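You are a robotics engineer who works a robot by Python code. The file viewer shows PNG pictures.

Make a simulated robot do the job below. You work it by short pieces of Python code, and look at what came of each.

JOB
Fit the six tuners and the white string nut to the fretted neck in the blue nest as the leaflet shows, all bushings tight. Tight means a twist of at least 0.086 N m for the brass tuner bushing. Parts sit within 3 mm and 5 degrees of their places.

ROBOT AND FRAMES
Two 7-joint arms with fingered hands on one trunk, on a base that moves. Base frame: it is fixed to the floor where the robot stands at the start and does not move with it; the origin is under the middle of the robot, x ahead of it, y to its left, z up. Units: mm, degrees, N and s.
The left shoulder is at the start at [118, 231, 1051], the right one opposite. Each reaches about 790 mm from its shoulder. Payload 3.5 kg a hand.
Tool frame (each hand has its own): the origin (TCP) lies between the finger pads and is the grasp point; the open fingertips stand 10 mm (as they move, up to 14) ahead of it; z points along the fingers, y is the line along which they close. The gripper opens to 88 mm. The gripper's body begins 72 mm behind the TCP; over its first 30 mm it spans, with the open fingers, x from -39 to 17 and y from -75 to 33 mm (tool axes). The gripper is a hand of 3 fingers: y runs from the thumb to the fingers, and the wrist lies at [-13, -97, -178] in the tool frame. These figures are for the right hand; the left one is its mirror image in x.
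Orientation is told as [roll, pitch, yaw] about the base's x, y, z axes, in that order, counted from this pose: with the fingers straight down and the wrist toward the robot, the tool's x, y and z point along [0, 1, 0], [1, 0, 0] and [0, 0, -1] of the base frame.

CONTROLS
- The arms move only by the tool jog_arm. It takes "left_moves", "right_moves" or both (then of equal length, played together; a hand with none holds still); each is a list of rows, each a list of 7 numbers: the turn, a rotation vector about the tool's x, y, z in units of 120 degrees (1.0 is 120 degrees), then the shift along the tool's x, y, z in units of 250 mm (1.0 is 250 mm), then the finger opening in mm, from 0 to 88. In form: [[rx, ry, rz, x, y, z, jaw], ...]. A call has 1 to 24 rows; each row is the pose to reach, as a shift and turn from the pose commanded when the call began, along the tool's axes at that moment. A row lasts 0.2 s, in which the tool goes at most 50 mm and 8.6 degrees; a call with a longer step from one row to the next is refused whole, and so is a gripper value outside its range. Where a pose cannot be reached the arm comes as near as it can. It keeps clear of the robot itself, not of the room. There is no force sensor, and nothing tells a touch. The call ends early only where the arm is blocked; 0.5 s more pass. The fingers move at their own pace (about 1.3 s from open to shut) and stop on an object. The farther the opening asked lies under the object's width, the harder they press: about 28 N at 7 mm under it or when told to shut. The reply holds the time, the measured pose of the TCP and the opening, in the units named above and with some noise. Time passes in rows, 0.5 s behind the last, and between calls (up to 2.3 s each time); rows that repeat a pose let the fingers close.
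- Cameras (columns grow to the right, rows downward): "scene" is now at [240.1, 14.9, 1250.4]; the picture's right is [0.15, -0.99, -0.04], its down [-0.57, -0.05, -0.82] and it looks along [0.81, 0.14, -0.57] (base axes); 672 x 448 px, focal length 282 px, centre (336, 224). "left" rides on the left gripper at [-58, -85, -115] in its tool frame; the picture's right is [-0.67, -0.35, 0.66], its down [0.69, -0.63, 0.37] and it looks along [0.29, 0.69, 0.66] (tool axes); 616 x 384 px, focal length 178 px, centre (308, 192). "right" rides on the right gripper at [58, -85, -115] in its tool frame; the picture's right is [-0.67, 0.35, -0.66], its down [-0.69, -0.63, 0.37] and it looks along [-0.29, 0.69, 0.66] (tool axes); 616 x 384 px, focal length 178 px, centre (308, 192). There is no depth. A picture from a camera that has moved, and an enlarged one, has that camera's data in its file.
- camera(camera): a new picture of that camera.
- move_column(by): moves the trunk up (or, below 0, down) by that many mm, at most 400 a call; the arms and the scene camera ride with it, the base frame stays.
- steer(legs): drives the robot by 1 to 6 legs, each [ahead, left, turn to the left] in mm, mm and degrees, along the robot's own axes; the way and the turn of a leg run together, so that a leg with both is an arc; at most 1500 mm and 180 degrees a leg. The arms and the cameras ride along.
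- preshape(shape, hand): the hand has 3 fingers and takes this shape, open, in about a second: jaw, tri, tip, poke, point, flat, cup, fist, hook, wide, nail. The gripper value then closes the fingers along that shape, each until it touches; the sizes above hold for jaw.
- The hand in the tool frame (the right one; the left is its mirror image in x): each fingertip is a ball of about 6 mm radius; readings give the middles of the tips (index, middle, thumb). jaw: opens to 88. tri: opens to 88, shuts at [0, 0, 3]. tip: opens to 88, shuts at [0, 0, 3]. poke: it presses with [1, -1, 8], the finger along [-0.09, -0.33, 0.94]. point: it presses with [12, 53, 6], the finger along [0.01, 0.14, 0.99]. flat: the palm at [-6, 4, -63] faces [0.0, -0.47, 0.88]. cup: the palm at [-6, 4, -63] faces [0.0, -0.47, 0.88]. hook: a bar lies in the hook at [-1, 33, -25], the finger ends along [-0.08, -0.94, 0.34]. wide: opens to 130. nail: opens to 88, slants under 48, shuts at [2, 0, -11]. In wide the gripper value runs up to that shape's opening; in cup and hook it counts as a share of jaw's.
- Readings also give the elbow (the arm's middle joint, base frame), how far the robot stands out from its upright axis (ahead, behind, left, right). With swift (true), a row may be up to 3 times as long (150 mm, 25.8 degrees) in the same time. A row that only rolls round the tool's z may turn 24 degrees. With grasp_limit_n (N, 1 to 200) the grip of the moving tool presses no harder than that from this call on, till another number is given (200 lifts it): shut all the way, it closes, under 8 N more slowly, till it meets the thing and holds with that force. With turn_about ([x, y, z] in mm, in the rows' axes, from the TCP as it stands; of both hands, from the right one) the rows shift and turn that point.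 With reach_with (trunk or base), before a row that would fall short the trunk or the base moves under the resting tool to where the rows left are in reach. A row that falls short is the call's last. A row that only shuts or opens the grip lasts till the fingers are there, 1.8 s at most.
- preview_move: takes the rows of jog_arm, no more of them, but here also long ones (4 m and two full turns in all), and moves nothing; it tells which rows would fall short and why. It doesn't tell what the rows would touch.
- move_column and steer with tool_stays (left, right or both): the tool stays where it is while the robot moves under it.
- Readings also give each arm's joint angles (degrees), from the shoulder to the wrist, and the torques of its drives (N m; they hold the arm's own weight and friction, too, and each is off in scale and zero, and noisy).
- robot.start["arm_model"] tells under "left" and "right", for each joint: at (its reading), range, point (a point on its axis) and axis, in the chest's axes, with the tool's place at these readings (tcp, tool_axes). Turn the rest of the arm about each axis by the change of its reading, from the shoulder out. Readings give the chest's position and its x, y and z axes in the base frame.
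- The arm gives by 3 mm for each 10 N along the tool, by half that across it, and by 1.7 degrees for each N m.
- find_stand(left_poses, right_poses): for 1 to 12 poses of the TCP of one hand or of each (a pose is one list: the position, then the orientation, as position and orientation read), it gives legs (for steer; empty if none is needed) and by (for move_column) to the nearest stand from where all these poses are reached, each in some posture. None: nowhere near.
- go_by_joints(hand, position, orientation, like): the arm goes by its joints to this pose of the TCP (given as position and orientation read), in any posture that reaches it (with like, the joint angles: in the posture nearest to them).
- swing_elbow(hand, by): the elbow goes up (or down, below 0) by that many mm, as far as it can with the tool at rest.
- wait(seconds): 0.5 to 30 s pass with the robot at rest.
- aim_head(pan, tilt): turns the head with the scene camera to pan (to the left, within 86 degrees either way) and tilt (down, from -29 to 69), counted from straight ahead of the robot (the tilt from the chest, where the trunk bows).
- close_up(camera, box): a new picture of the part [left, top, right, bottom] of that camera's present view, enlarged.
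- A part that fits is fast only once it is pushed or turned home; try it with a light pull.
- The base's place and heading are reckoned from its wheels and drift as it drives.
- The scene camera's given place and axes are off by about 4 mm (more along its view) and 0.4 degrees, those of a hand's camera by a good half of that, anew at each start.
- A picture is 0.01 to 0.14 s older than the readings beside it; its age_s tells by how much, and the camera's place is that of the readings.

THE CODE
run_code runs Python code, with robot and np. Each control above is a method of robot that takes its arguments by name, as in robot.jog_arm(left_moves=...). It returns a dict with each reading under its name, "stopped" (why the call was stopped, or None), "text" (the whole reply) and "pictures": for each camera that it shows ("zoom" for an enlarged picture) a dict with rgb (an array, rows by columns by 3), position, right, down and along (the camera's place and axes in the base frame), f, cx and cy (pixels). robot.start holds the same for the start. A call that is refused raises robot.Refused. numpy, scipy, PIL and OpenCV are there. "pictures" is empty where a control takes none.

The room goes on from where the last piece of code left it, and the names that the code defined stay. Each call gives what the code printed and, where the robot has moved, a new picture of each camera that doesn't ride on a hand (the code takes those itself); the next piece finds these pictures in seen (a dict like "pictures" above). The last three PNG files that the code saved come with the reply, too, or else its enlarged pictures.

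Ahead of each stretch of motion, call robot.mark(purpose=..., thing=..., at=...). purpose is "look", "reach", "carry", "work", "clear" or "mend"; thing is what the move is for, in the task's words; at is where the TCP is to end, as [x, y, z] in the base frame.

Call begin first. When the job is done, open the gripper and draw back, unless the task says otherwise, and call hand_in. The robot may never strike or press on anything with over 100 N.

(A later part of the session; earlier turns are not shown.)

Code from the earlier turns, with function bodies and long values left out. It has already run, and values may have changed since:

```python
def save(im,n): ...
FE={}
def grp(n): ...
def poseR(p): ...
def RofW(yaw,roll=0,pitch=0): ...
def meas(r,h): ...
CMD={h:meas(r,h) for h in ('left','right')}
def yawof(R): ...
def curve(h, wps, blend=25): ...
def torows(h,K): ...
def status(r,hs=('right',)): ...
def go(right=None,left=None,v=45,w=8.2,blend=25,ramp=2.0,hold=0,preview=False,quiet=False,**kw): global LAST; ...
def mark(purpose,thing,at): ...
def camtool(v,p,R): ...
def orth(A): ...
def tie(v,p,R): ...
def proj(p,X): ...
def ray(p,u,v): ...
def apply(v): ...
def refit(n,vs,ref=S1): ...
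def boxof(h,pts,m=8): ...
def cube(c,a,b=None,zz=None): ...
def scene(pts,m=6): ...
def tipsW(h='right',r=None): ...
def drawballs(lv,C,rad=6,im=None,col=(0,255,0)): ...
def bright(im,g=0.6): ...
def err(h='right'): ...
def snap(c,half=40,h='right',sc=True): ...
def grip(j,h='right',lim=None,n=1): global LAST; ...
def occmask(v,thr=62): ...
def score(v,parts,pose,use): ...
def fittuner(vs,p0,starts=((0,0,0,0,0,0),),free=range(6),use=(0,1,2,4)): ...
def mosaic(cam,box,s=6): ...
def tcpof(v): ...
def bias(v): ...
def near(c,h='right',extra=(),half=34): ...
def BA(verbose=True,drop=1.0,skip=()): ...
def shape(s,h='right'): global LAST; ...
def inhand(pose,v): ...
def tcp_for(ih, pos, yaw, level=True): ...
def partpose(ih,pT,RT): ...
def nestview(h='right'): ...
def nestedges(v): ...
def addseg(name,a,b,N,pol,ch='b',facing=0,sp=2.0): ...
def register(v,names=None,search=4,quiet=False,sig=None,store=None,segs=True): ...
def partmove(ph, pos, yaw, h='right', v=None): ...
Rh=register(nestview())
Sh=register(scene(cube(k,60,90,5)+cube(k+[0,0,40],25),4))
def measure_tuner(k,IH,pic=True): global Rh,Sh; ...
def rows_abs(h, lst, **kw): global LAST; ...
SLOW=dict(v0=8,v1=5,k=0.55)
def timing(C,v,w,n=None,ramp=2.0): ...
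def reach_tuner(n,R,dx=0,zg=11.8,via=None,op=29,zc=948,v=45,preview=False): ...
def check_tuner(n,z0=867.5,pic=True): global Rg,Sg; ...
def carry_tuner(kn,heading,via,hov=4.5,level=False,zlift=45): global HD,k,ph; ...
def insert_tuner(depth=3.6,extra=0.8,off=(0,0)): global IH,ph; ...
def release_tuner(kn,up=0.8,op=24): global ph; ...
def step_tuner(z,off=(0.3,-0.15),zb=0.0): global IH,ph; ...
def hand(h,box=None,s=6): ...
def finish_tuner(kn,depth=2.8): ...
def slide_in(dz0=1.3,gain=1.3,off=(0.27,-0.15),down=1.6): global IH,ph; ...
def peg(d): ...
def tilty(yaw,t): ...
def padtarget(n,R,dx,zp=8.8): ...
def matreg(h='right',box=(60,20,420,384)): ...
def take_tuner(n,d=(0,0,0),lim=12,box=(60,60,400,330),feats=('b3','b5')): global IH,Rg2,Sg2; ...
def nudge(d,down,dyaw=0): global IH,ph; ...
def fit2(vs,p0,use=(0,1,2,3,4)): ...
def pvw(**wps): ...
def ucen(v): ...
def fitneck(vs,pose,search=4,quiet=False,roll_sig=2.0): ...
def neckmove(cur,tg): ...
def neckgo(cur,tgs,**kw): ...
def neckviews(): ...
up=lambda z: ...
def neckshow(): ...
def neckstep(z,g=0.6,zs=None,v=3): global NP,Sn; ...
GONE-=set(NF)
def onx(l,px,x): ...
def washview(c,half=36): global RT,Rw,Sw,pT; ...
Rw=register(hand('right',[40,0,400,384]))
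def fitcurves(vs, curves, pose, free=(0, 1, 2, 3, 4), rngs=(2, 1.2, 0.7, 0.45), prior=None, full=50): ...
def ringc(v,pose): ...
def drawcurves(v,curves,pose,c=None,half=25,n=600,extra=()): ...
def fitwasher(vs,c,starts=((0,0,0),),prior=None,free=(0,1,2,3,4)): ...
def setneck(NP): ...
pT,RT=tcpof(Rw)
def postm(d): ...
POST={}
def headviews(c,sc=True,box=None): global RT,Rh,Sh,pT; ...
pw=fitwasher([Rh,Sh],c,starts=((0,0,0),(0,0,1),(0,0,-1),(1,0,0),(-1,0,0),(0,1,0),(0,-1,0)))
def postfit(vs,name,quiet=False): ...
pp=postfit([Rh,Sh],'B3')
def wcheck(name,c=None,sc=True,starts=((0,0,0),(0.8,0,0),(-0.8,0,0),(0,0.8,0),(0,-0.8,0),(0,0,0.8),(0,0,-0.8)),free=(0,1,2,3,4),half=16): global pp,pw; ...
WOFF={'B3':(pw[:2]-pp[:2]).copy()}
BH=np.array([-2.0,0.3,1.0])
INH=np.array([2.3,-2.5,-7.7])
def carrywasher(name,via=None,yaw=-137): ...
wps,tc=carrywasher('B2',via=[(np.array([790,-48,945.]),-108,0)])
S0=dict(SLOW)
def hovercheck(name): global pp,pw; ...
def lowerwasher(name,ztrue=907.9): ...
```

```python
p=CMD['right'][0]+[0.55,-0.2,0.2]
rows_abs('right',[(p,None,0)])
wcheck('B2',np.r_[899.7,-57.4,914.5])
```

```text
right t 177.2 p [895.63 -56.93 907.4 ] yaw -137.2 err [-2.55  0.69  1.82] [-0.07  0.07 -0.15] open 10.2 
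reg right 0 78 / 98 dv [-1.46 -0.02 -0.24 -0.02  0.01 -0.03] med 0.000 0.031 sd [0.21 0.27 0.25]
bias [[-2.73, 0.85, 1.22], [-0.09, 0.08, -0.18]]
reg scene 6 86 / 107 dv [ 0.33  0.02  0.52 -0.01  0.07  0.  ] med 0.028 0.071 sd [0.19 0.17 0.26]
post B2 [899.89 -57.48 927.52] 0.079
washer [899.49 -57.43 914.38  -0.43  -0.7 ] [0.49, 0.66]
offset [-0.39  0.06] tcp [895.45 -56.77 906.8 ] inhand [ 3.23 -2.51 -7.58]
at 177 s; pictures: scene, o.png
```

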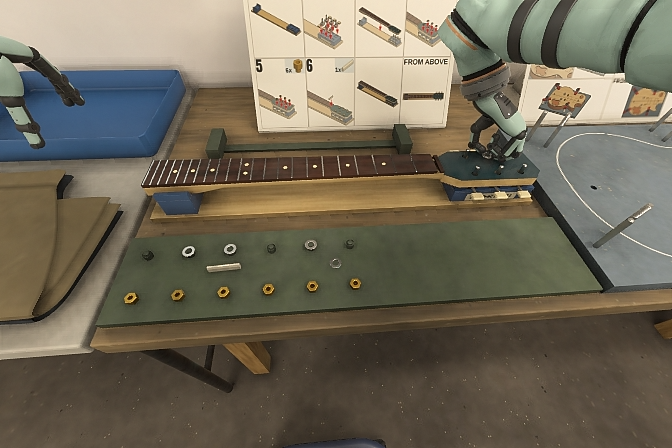

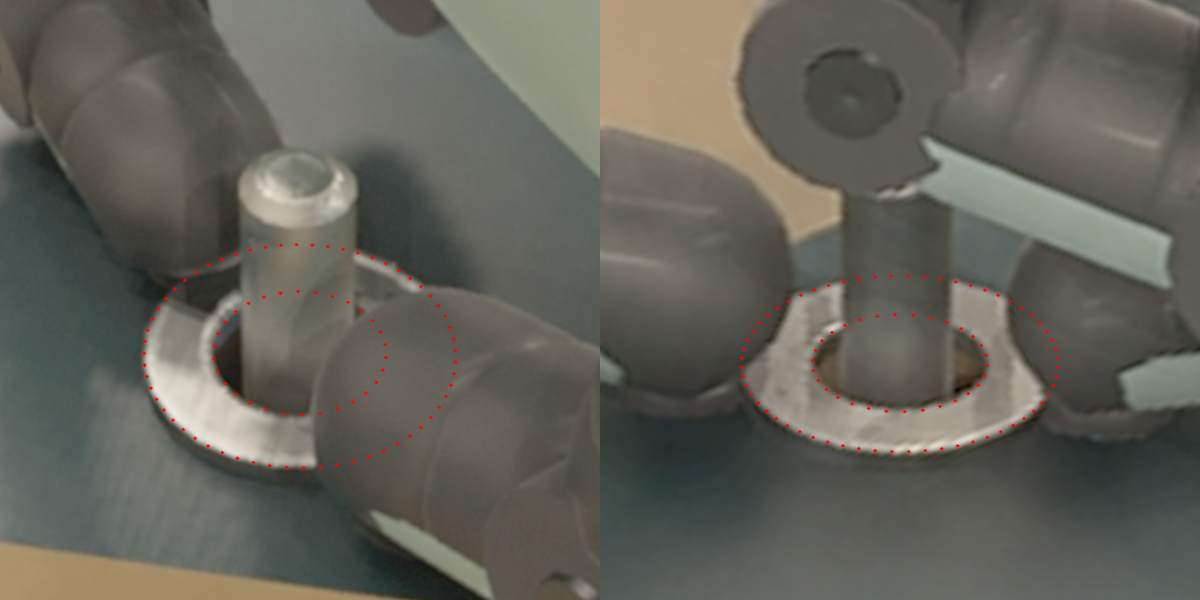

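```python
mark('clear','washer',CMD['right'][0]+[0,0,35])
grip(24)
wcheck('B2',np.r_[899.6,-57.4,914.3],free=(0,1,2))
GONE.add('hB2');WOFF['B2']=(pw[:2]-pp[:2]).copy()
p0=CMD['right'][0].copy()
for n in ('wf1','w5','w3','w2'):
    wc=np.array(FE[n][1],float)
    for y in (-100,-85,-60,-40,-20,0):
        t=wc+[0,0,-8]
        print(n,y,pvw(right=[(p0+[0,0,38],None,27),(t+[0,0,40],y,27),(t,y,27)])[1][:110])
```

```text
right t 178.7 p [895.71 -56.81 907.4 ] yaw -137.2 err [-2.47  0.81  1.82] [-0.07  0.07 -0.15] open 25.9 
[[1.4, 19.3, -11.3], [-7.0, -3.4, -40.2], [1.4, -18.5, -11.6]]
reg right 0 70 / 92 dv [-1.49  0.63 -0.33 -0.01  0.01 -0.04] med 0.000 0.033 sd [0.22 0.27 0.26]
bias [[-2.59, 0.87, 1.19], [-0.08, 0.08, -0.19]]
reg scene 7 91 / 108 dv [ 0.35 -0.05  0.56 -0.    0.08 -0.  ] med 0.030 0.088 sd [0.2  0.16 0.25]
post B2 [899.43 -57.57 927.18] 0.078
washer [899.54 -57.35 914.41   0.     0.  ] [0.71, 0.83]
offset [0.11 0.23] tcp [895.59 -56.75 906.76] inhand [ 3.13 -2.48 -7.65]
wf1 -100 every row is in reach
wf1 -85 every row is in reach
wf1 -60 every row is in reach
wf1 -40 every row is in reach
wf1 -20 every row is in reach
wf1 0 every row is in reach
w5 -100 every row is in reach
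w5 -85 every row is in reach
w5 -60 every row is in reach
w5 -40 every row is in reach
w5 -20 every row is in reach
w5 0 every row is in reach
w3 -100 right hand would fall short: row 11, 12, 13, 14, 15 (row 11: the arm would meet the robot's body; short by 35.
w3 -85 right hand would fall short: row 12, 13, 14, 15, 16 (row 12: the arm would meet the robot's body; short by 37.
w3 -60 right hand would fall short: row 13, 14 (row 13: the arm would meet the robot's body; short by 17.0 mm and 3.0
w3 -40 every row is in reach
w3 -20 every row is in reach
w3 0 every row is in reach
w2 -100 right hand would fall short: row 11, 12, 13, 14, 15, 16, 17 (row 11: the arm would meet the robot's body; shor
w2 -85 right hand would fall short: row 11, 12, 13, 14, 15, 16, 17 (row 11: the arm would meet the robot's body; shor
w2 -60 right hand would fall short: row 13, 14, 15, 16, 17, 18 (row 13: the arm would meet the robot's body; short by
w2 -40 right hand would fall short: row 14, 15, 16, 17, 18, 19 (row 14: the arm would meet the robot's body; short by
w2 -20 right hand would fall short: row 17 (row 17: the arm would meet the robot's body; short by 10.0 mm and 2.0 deg
w2 0 every row is in reach
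at 179 s; pictures: scene, o.png
```

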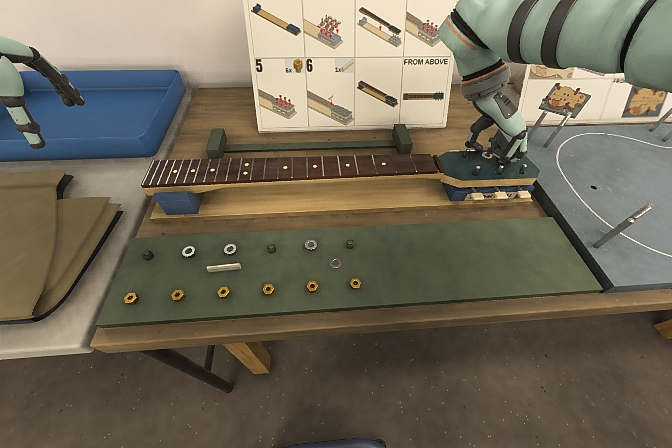

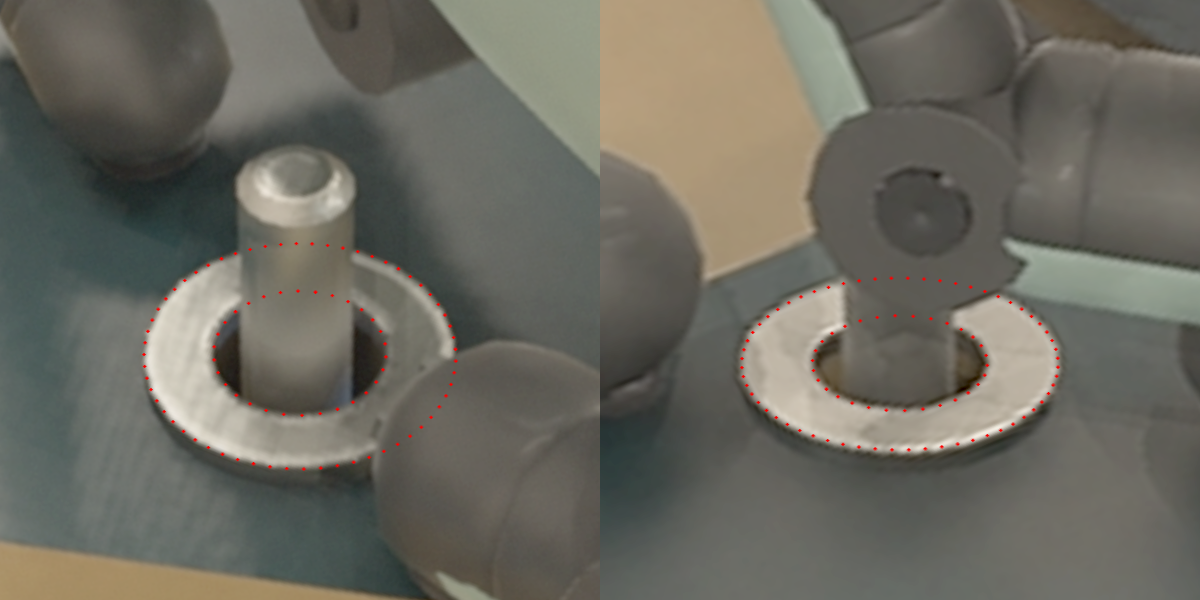

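```python
def reachwasher(n,yaw,ztrue,via,B=(-1,0.5,1.5),jaw=27,v=42):
    global wc
    p0=CMD['right'][0].copy();wc=np.array(FE[n][1],float);Rg=RofW(yaw)
    tgt=wc-Rg@np.array([1.4,-1.5,0]);tgt[2]=ztrue;tc=tgt-np.array(B)
    wps=[(p0+[0,0,40],None,jaw)]+[(np.array(a,float),b,jaw) for a,b in via]+[(tc+[0,0,30],yaw,jaw),(tc,yaw,jaw)]
    mark('reach','washer',tc)
    go(right=wps,v=v,blend=20,ramp=0.5)
    LV=washview(wc);print('washer in tool',(RT.T@(wc-pT)).round(2))
reachwasher('wf1',-88,868.0,[((810,90,946),-110)])
```

```text
right t 182.4 p [726.42 218.14 867.6 ] yaw -88.1 err [-2.05 -0.52  1.1 ] [-0.2  -0.01 -0.05] open 26.4 
reg right 2 73 / 79 dv [-0.59  0.42  0.41  0.04 -0.02 -0.01] med 0.018 0.015 sd [0.15 0.07 0.2 ]
tcp [726.83 218.79 868.17] bias [-1.64  0.13  1.67]
reg scene 2 0 / 0 dv [ 0.03 -0.03  0.02  0.01 -0.   -0.04] med 0.016 0.000 sd [0.32 0.32 0.34]
washer in tool [ 2.05 -1.84 -0.85]
at 182 s; pictures: scene, o2.png
```

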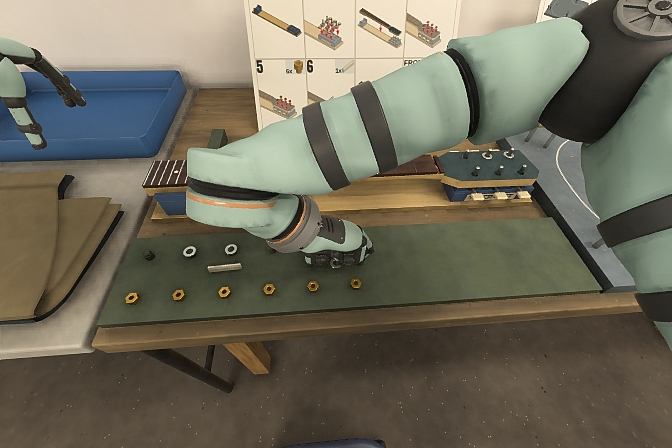

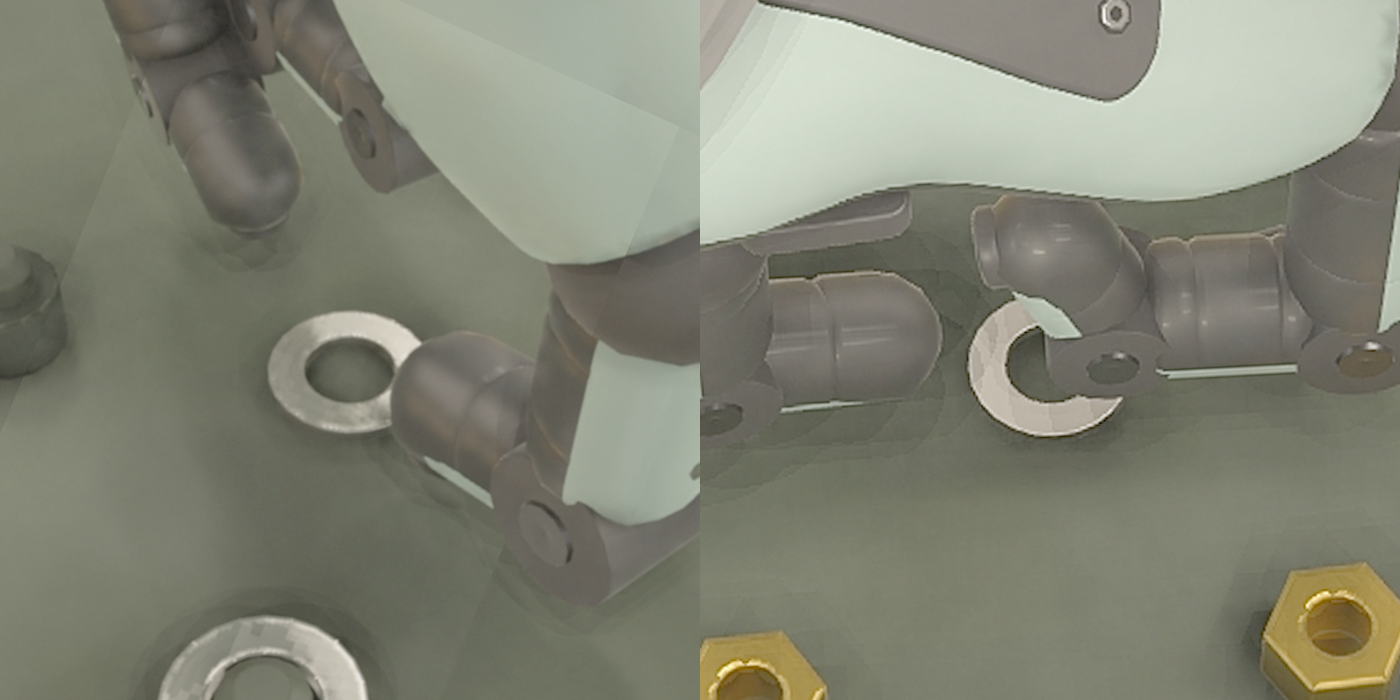

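```python
p=CMD['right'][0]+[0.7,0,0];p[2]=859.65
mark('reach','washer',p)
rows_abs('right',[(p+[0,0,2.5],None,27),(p,None,27)])
grip(0,lim=5)
GONE.add('wf1')
LV=washview(wc,half=25)
```

```text
right t 183.1 p [728.04 217.13 861.1 ] yaw -88.2 err [-1.13 -1.53  1.45] [-0.3  -0.11 -0.15] open 26.9 
right t 184.0 p [727.67 216.95 860.9 ] yaw -88.2 err [-1.5  -1.71  1.25] [-0.3  -0.11 -0.15] open 13.9 
[[3.0, 11.0, -10.9], [-7.0, -3.4, -40.2], [2.0, -13.4, -11.0]]
reg right 1 71 / 73 dv [-0.47  0.21  0.96  0.09  0.04  0.05] med 0.010 0.022 sd [0.18 0.08 0.22]
tcp [727.57 218.08 861.77] bias [-1.61 -0.58  2.12]
reg scene 2 0 / 0 dv [ 0.04 -0.06 -0.05  0.01 -0.   -0.04] med 0.017 0.000 sd [0.32 0.32 0.34]
at 184 s; pictures: scene, o2.png
```

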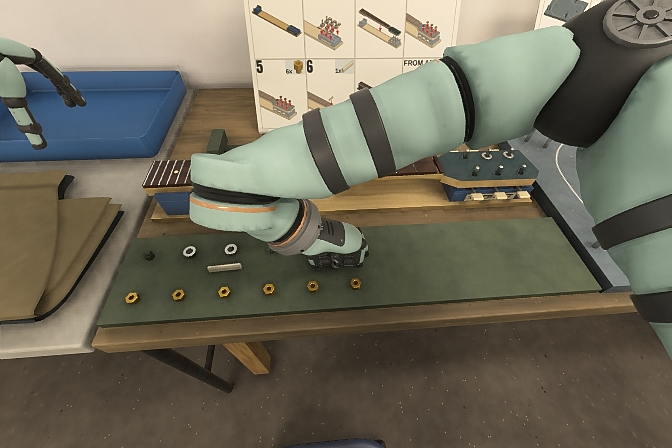

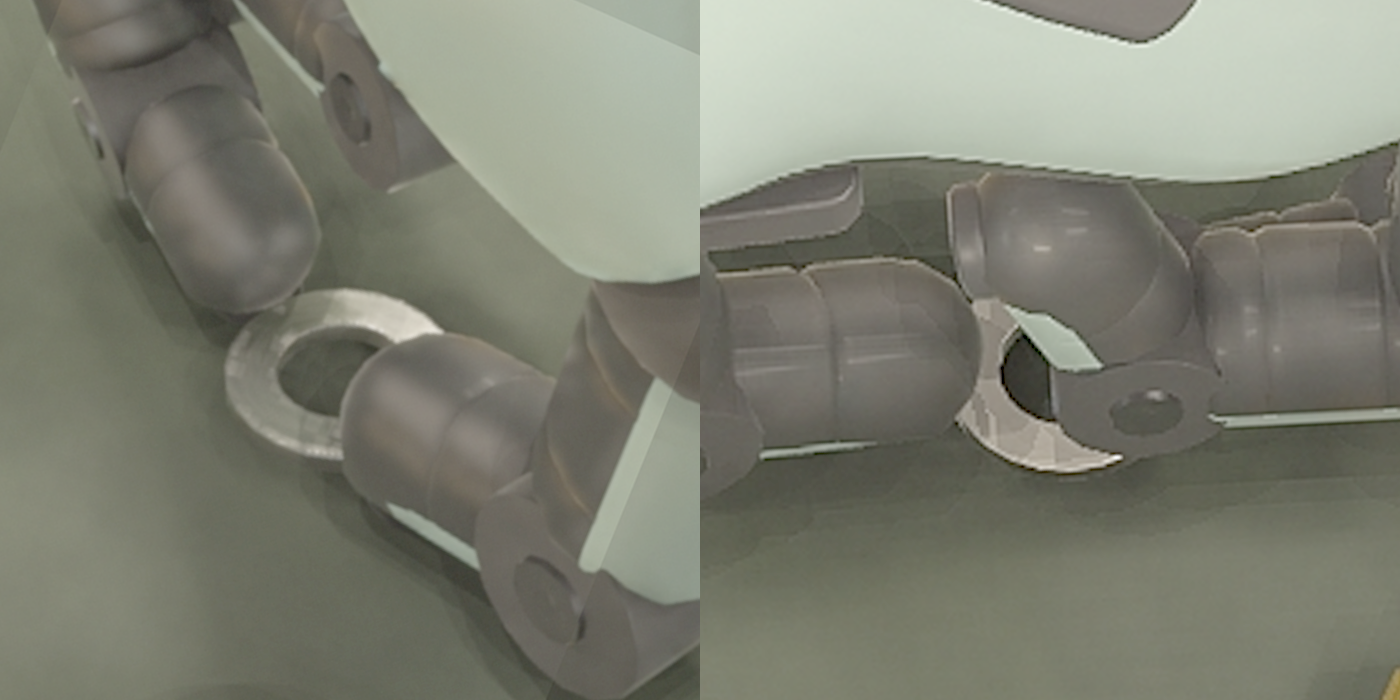

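```python
BH=np.array([-2.0,0.5,2.0]);INH=np.array([2.0,-2.2,-7.6])
def docarry(name,via,yaw=-137,v=34):
    wps,tc=carrywasher(name,via=[(np.array(a,float),b,0) for a,b in via],yaw=yaw)
    SLOW['v0']=5
    try: go(right=wps,v=v,blend=20,ramp=0.5)
    finally: SLOW.update(S0)
    hovercheck(name)
docarry('B1',[((800,110,945),-110)])
```

```text
right t 187.5 p [899.03 -18.91 924.3 ] yaw -137.0 err [ 0.22 -0.69  0.9 ] [-0.07  0.07  0.05] open 9.4 
reg right 0 87 / 95 dv [-1.94  0.31  0.14  0.09  0.01  0.09] med 0.000 0.028 sd [0.16 0.27 0.38]
bias [[-0.56, 0.29, 0.79], [0.02, 0.08, 0.14]]
reg scene 6 91 / 116 dv [ 0.21 -0.03  0.55 -0.    0.05  0.  ] med 0.022 0.083 sd [0.21 0.16 0.26]
post B1 [899.32 -17.36 927.42] 0.068
washer [902.11 -17.53 932.13   1.17   1.18] [0.47, 0.74]
offset [ 2.79 -0.17] tcp [898.25 -17.92 924.19] inhand [ 2.34 -3.07 -7.94]
at 187 s; pictures: scene, o.png
```

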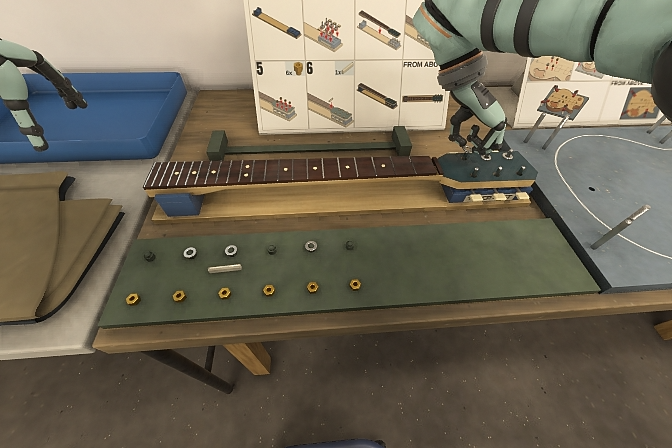

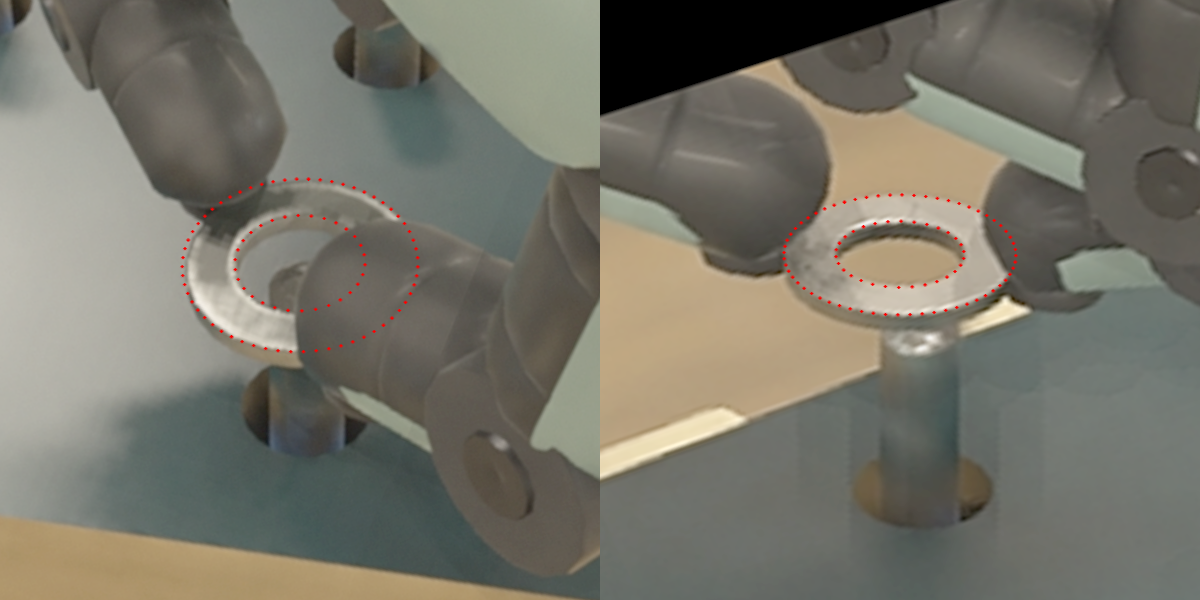

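```python
def lowerwasher(name,ztrue=907.6,d=None):
    d=np.r_[pp[:2]-pw[:2],0] if d is None else np.r_[d,0];p0=CMD['right'][0].copy();p=p0+d;p[2]=p0[2]+ztrue-pT[2]
    mark('carry','washer',p)
    L=p0[2]-p[2];z1=min(3,max(0.5,pw[2]-1.5-927.6-1.5))
    rows_abs('right',[(p0+d+[0,0,-z1],None,0),(p0+d+[0,0,-z1-4],None,0),(p0+d+[0,0,-(L-3.5)],None,0),(p,None,0)])
    wcheck(name,np.r_[pp[:2],915.2])
lowerwasher('B1',d=[-2.2,0.1])
```

```text
right t 189.4 p [895.57 -17.84 908.  ] yaw -137.0 err [-1.04  0.27  1.19] [-0.07  0.07  0.05] open 9.4 
reg right 0 66 / 90 dv [-1.    0.2   0.04  0.07 -0.    0.08] med 0.000 0.047 sd [0.53 0.27 0.68]
bias [[-1.77, 0.26, 1.38], [0.01, 0.07, 0.13]]
reg scene 5 76 / 97 dv [-0.02  0.06  0.25 -0.01  0.01  0.01] med 0.035 0.050 sd [0.21 0.16 0.28]
post B1 [899.6  -17.59 927.64] 0.074
washer [898.1  -17.4  915.4    1.39   0.98] [0.47, 0.68]
offset [-1.5   0.19] tcp [894.84 -17.85 908.18] inhand [ 1.9  -2.68 -7.22]
at 189 s; pictures: scene, o.png
```

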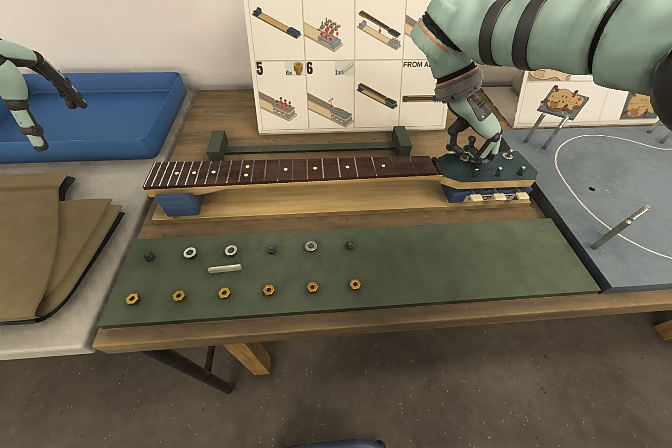

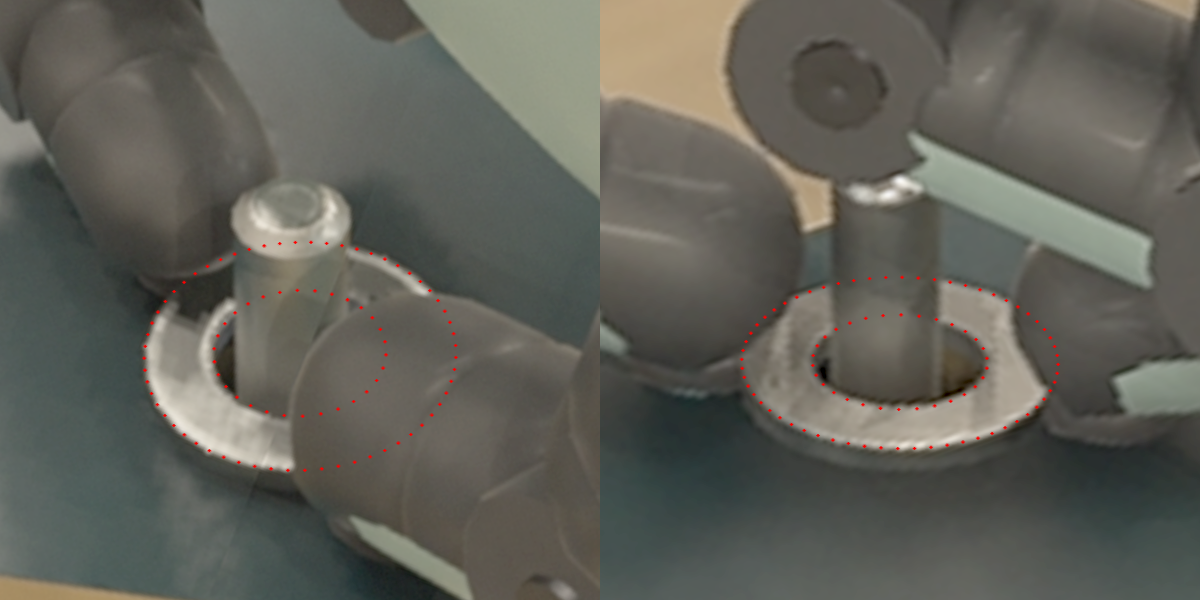

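```python
p=CMD['right'][0]+[1.0,-0.1,-1.0]
rows_abs('right',[(p,None,0)])
wcheck('B1',np.r_[899.3,-17.5,914.5])
```

```text
right t 190.1 p [896.68 -18.34 906.2 ] yaw -137.0 err [-0.93 -0.13  0.39] [-0.07  0.07  0.05] open 9.4 
reg right 0 81 / 89 dv [-1.73  0.82  0.03  0.09 -0.01  0.07] med 0.000 0.056 sd [0.33 0.28 0.48]
bias [[-2.08, 0.79, 1.26], [0.02, 0.07, 0.12]]
reg scene 5 77 / 100 dv [ 0.04  0.04  0.25 -0.02  0.01  0.01] med 0.035 0.049 sd [0.21 0.16 0.28]
post B1 [899.52 -17.51 927.24] 0.075
washer [899.48 -16.96 915.12   1.46   0.97] [0.38, 0.68]
offset [-0.04  0.55] tcp [895.53 -17.43 907.07] inhand [ 2.35 -3.19 -8.05]
at 190 s; pictures: scene, o.png
```

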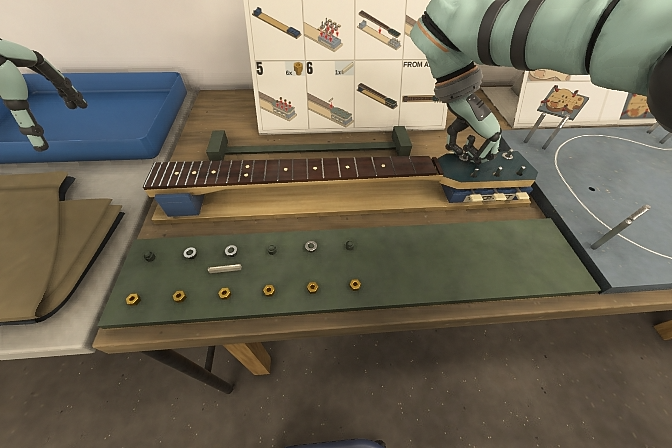

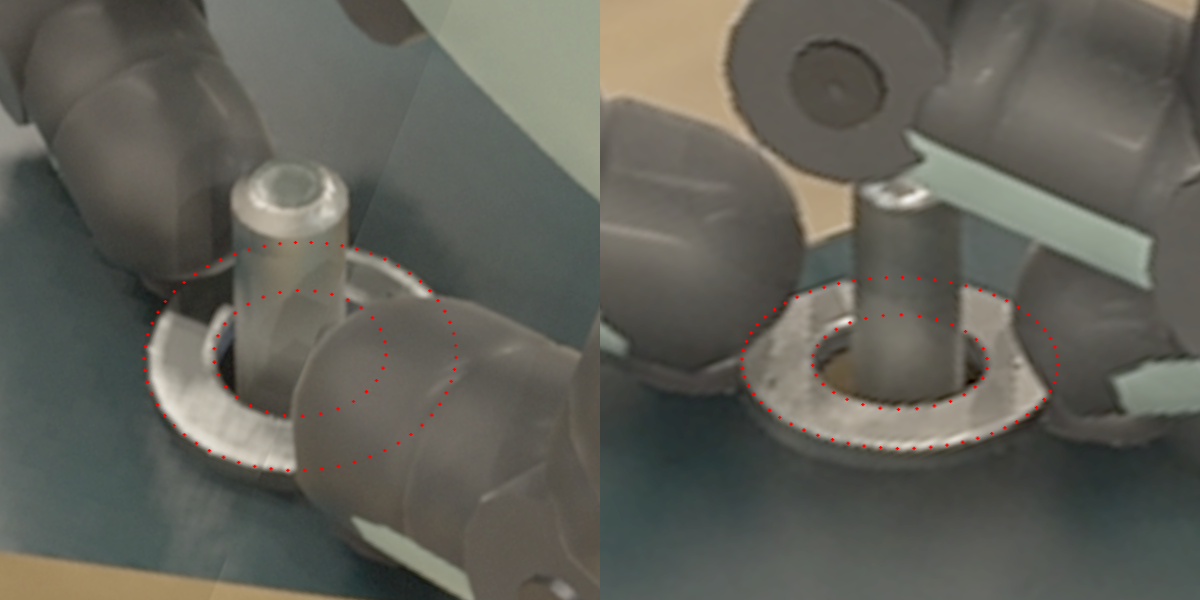

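```python
p=CMD['right'][0]+[0.0,-0.4,-0.3]
rows_abs('right',[(p,None,0)])
wcheck('B1',np.r_[899.5,-17.4,914.8])
```

```text
right t 190.4 p [896.39 -18.39 906.3 ] yaw -137.0 err [-1.22  0.22  0.79] [-0.    0.    0.05] open 9.5 
reg right 0 83 / 88 dv [-1.7   0.69  0.01  0.07 -0.01  0.04] med 0.000 0.041 sd [0.25 0.29 0.42]
bias [[-2.27, 1.07, 1.62], [0.07, -0.01, 0.09]]
reg scene 6 78 / 99 dv [ 0.07 -0.    0.24 -0.01  0.02  0.  ] med 0.037 0.062 sd [0.21 0.16 0.28]
post B1 [899.48 -17.48 927.23] 0.07
washer [899.74 -16.04 915.28  -2.91   4.9 ] [0.47, 0.67]
offset [0.26 1.44] tcp [895.34 -17.54 907.13] inhand [ 1.9  -4.24 -8.14]
at 190 s; pictures: scene, o.png
```

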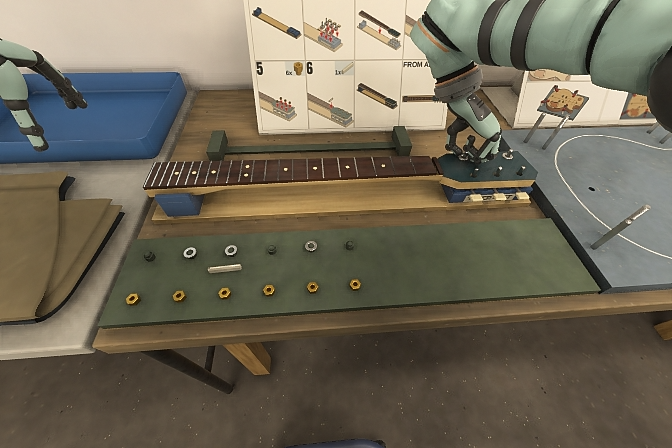

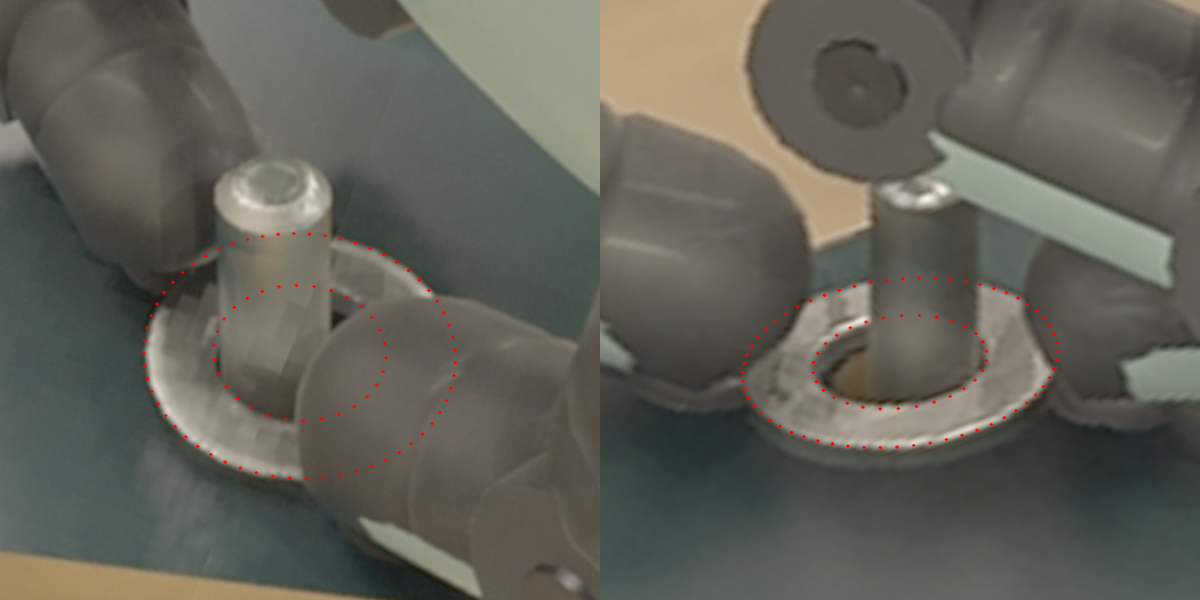

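```python
p=CMD['right'][0]+[-0.1,-1.2,0.2]
rows_abs('right',[(p,None,0)])
wcheck('B1',np.r_[899.5,-17.2,915.2])
```

```text
right t 190.9 p [895.71 -19.64 907.8 ] yaw -137.0 err [-1.8   0.17  2.09] [-0.    0.    0.05] open 9.5 
reg right 0 80 / 89 dv [-1.19  0.77 -0.45  0.07 -0.02  0.05] med 0.000 0.045 sd [0.34 0.27 0.5 ]
bias [[-2.63, 0.38, 1.64], [0.07, -0.02, 0.1]]
reg scene 5 76 / 96 dv [ 0.01  0.07  0.15 -0.02  0.01  0.01] med 0.032 0.046 sd [0.21 0.16 0.28]
post B1 [899.54 -17.49 927.3 ] 0.074
washer [899.08 -17.79 915.28  -3.8    4.39] [0.51, 0.64]
offset [-0.46 -0.31] tcp [894.88 -19.44 907.34] inhand [ 1.66 -4.2  -7.93]
at 191 s; pictures: scene, o.png
```

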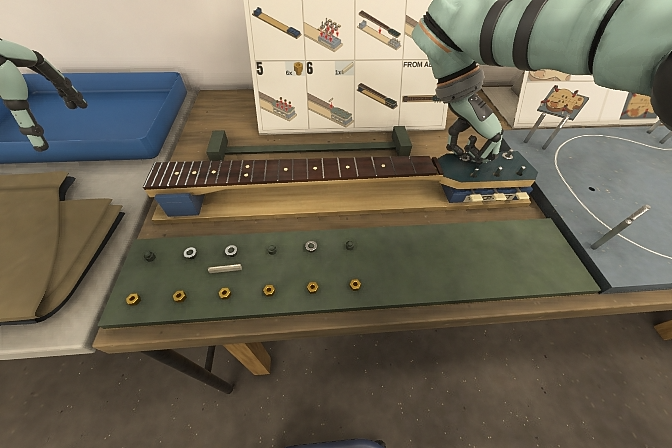

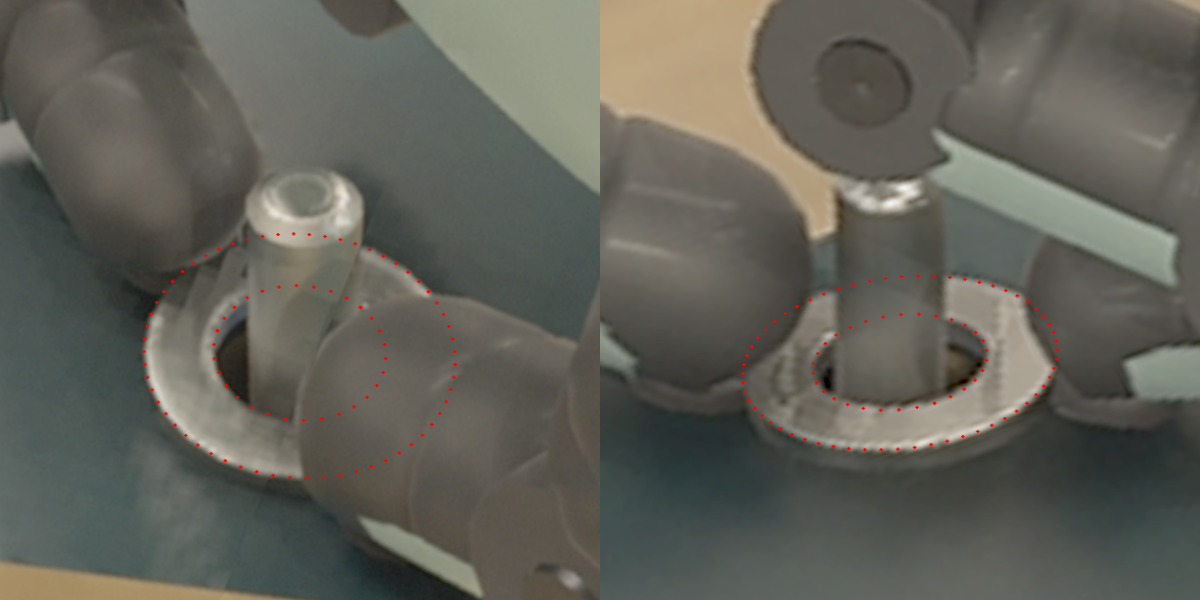

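```python
mark('clear','washer',CMD['right'][0]+[0,0,35])
grip(24)
wcheck('B1',np.r_[899.4,-17.5,914.3],free=(0,1,2))
GONE.add('hB1');WOFF['B1']=(pw[:2]-pp[:2]).copy()
```

```text
right t 192.3 p [895.83 -19.72 907.5 ] yaw -137.0 err [-1.68  0.09  1.79] [-0.07  0.07  0.05] open 24.9 
[[1.9, 17.4, -11.0], [-7.0, -2.7, -40.0], [0.7, -18.5, -11.7]]
reg right 0 62 / 87 dv [-0.93  0.68 -0.23  0.08 -0.01  0.07] med 0.000 0.051 sd [0.46 0.31 0.61]
bias [[-2.34, 0.12, 1.64], [0.01, 0.06, 0.12]]
reg scene 5 78 / 98 dv [ 0.05  0.01  0.23 -0.02  0.01  0.  ] med 0.040 0.048 sd [0.21 0.16 0.28]
post B1 [899.64 -17.6  927.93] 0.077
washer [899.19 -17.89 914.43   0.     0.  ] [0.64, 0.85]
offset [-0.45 -0.3 ] tcp [895.17 -19.69 907.34] inhand [ 1.43 -4.16 -7.09]
at 192 s; pictures: scene, o.png
```

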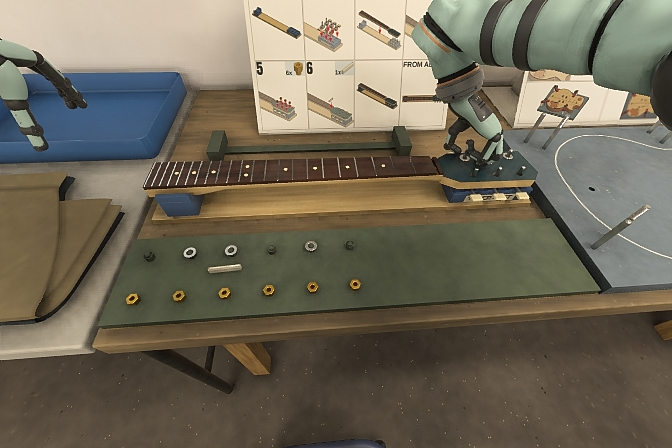

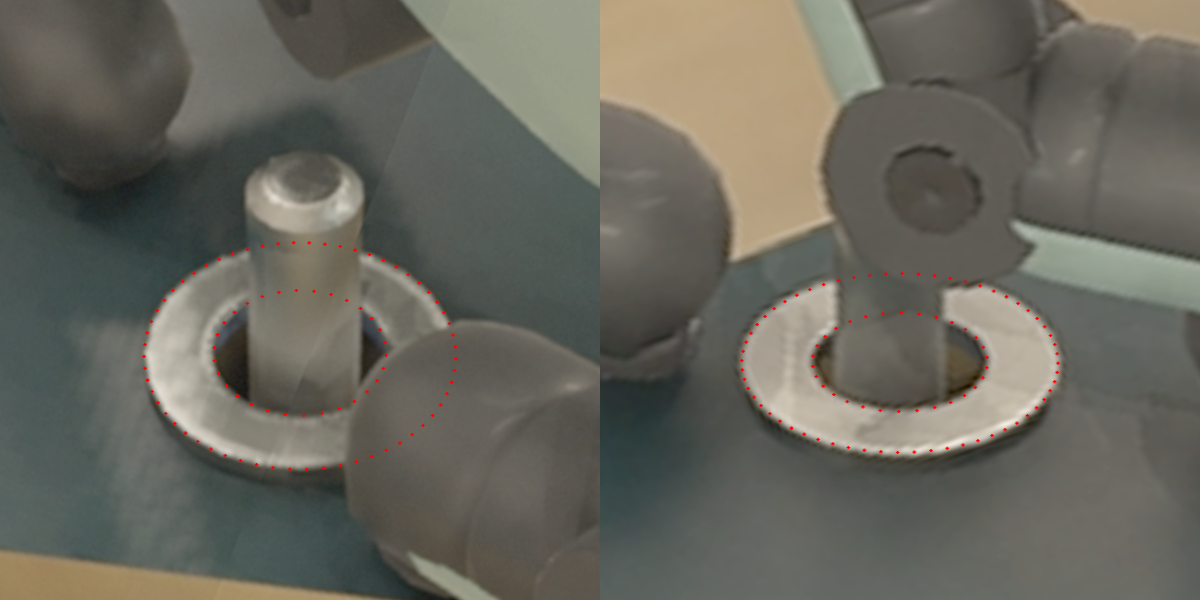

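```python
reachwasher('w5',-88,870.0,[((820,110,946),-110)],B=(-1.5,0,1.6))
```

```text
right t 195.9 p [755.79 252.99 870.9 ] yaw -88.1 err [-1.41 -0.44  2.5 ] [-0.31  0.19 -0.05] open 27.6 
reg right 6 72 / 103 dv [ 0.51 -0.13  0.07  0.02 -0.11  0.04] med 0.039 0.056 sd [0.08 0.04 0.05]
tcp [756.77 253.14 870.6 ] bias [-0.43 -0.29  2.2 ]
reg scene 3 0 / 0 dv [-0.02 -0.03  0.07  0.01 -0.   -0.02] med 0.020 0.000 sd [0.3  0.32 0.24]
washer in tool [ 0.33 -1.79 -6.48]
at 196 s; pictures: scene, o2.png
```

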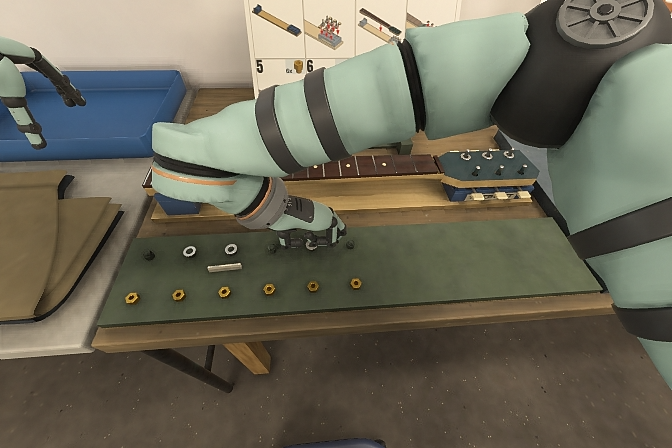

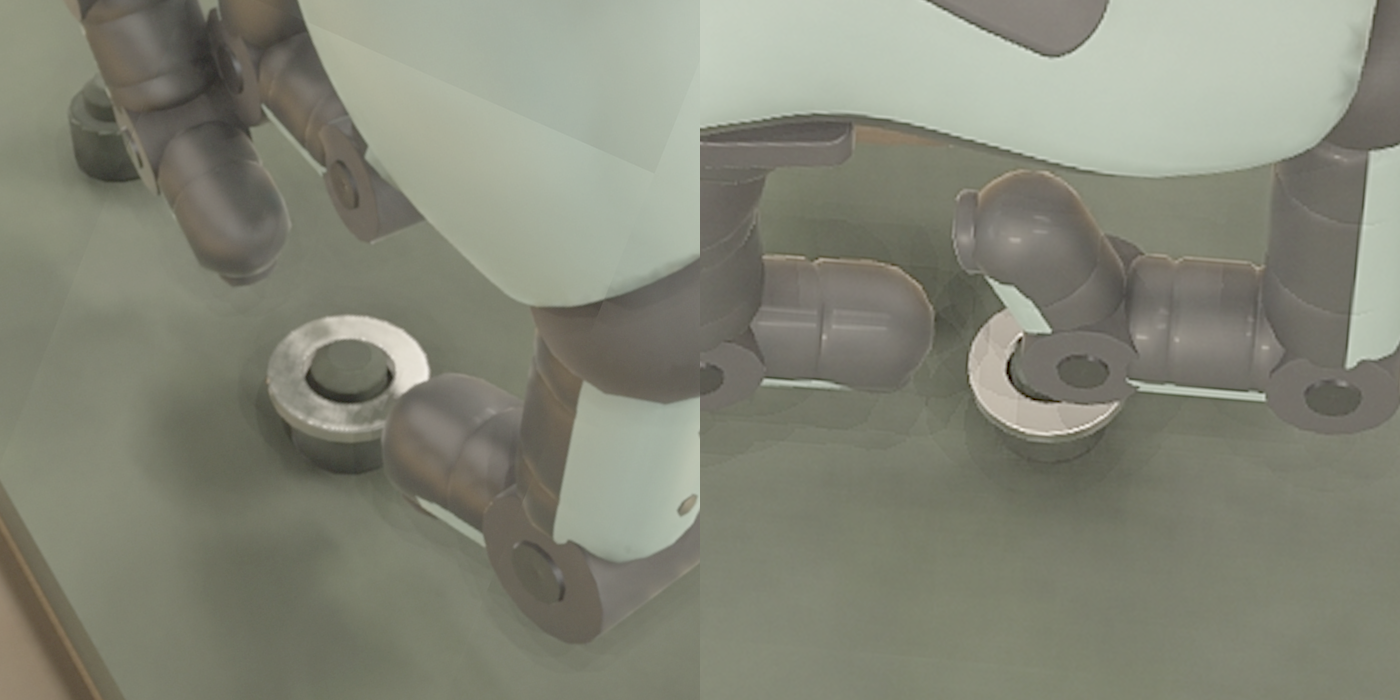

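```python
p=CMD['right'][0]+[-1.0,0,-1.0]
mark('reach','washer',p)
rows_abs('right',[(p,None,24)])
grip(0,lim=5)
GONE.add('w5')
LV=washview(wc,half=25);print('washer in tool',(RT.T@(wc-pT)).round(2))
```

```text
right t 196.6 p [754.52 254.28 869.3 ] yaw -88.1 err [-1.68  0.84  1.9 ] [-0.3   0.09 -0.05] open 24.1 
right t 197.9 p [754.52 254.28 869.4 ] yaw -88.1 err [-1.68  0.84  2.  ] [-0.31  0.19 -0.05] open 11.0 
[[2.1, 9.5, -10.1], [-7.4, -2.6, -43.7], [3.0, -13.0, -11.6]]
reg right 4 73 / 94 dv [-0.14 -1.1   0.48  0.04 -0.01  0.07] med 0.033 0.048 sd [0.13 0.08 0.15]
tcp [754.84 252.98 870.18] bias [-1.36 -0.45  2.78]
reg scene 3 0 / 0 dv [-0.   -0.02  0.04  0.02 -0.   -0.02] med 0.021 0.000 sd [0.3  0.32 0.24]
washer in tool [ 2.25 -1.89 -6.9 ]
at 198 s; pictures: scene, o2.png
```

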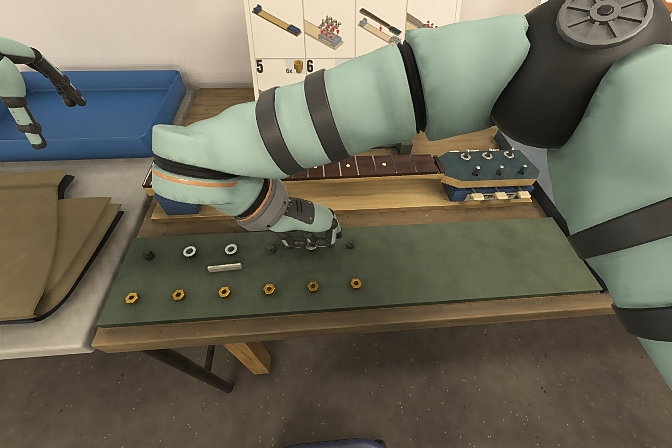

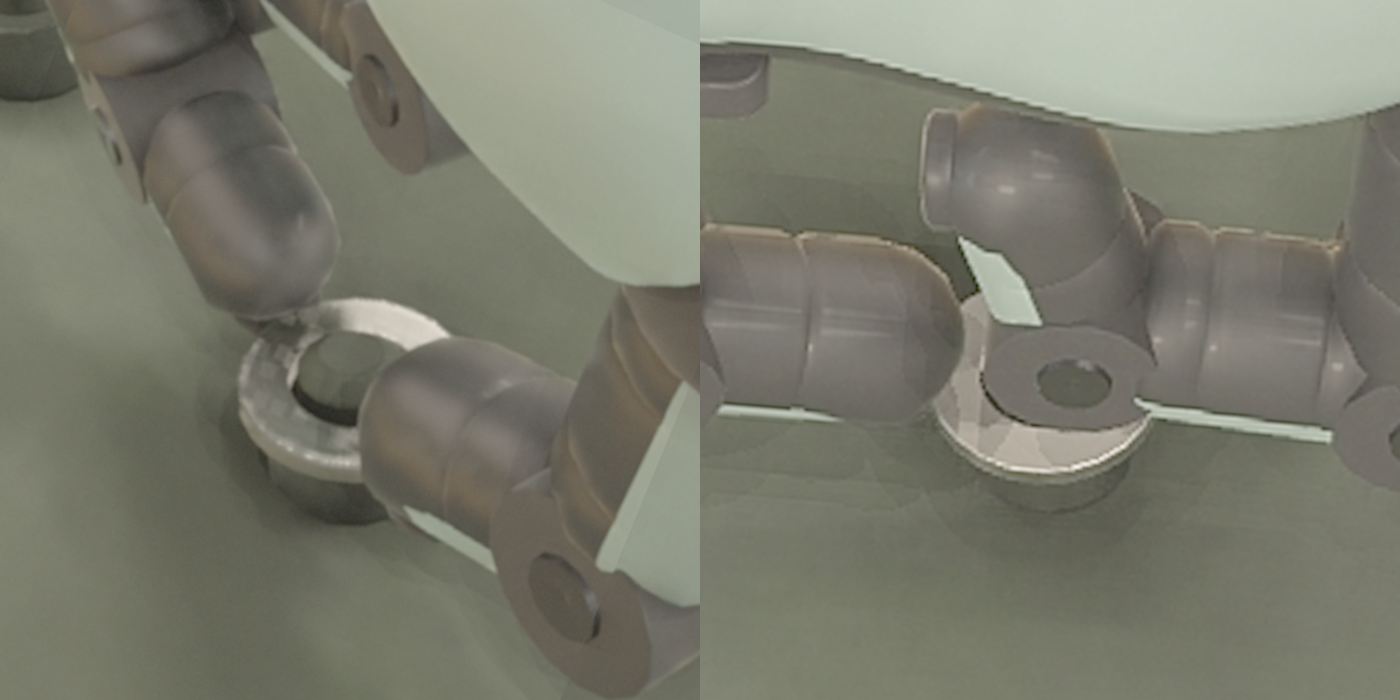

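```python
p0=CMD['right'][0].copy()
mark('carry','washer',np.r_[POST['F3'][:2],907])
rows_abs('right',[(p0+[0,0,5],None,0),(p0+[0,0,13],None,0),(p0+[0,0,21],None,0)])
LV=washview(wc+[0,0,21],half=25)
pw=fitwasher([Rw],pT+RT@np.array([2.2,-2,-7.5]),free=(0,1,3,4));print((RT.T@(pw[:3]-pT)).round(2))
```

```text
right t 199.0 p [753.41 254.27 889.4 ] yaw -88.1 err [-2.79  0.83  1.  ] [-0.31  0.19 -0.05] open 9.8 
reg right 5 74 / 111 dv [ 0.2  -0.88  1.54  0.05  0.11  0.03] med 0.040 0.088 sd [0.13 0.07 0.16]
tcp [753.61 252.65 890.5 ] bias [-2.59 -0.78  2.1 ]
reg scene 3 0 / 0 dv [-0.07 -0.04  0.15  0.01  0.   -0.02] med 0.023 0.000 sd [0.3  0.32 0.24]
washer [755.94 255.55 897.98   3.83  -0.87] [0.48]
[ 2.39 -2.78 -7.5 ]
at 199 s; pictures: scene, o2.png
```

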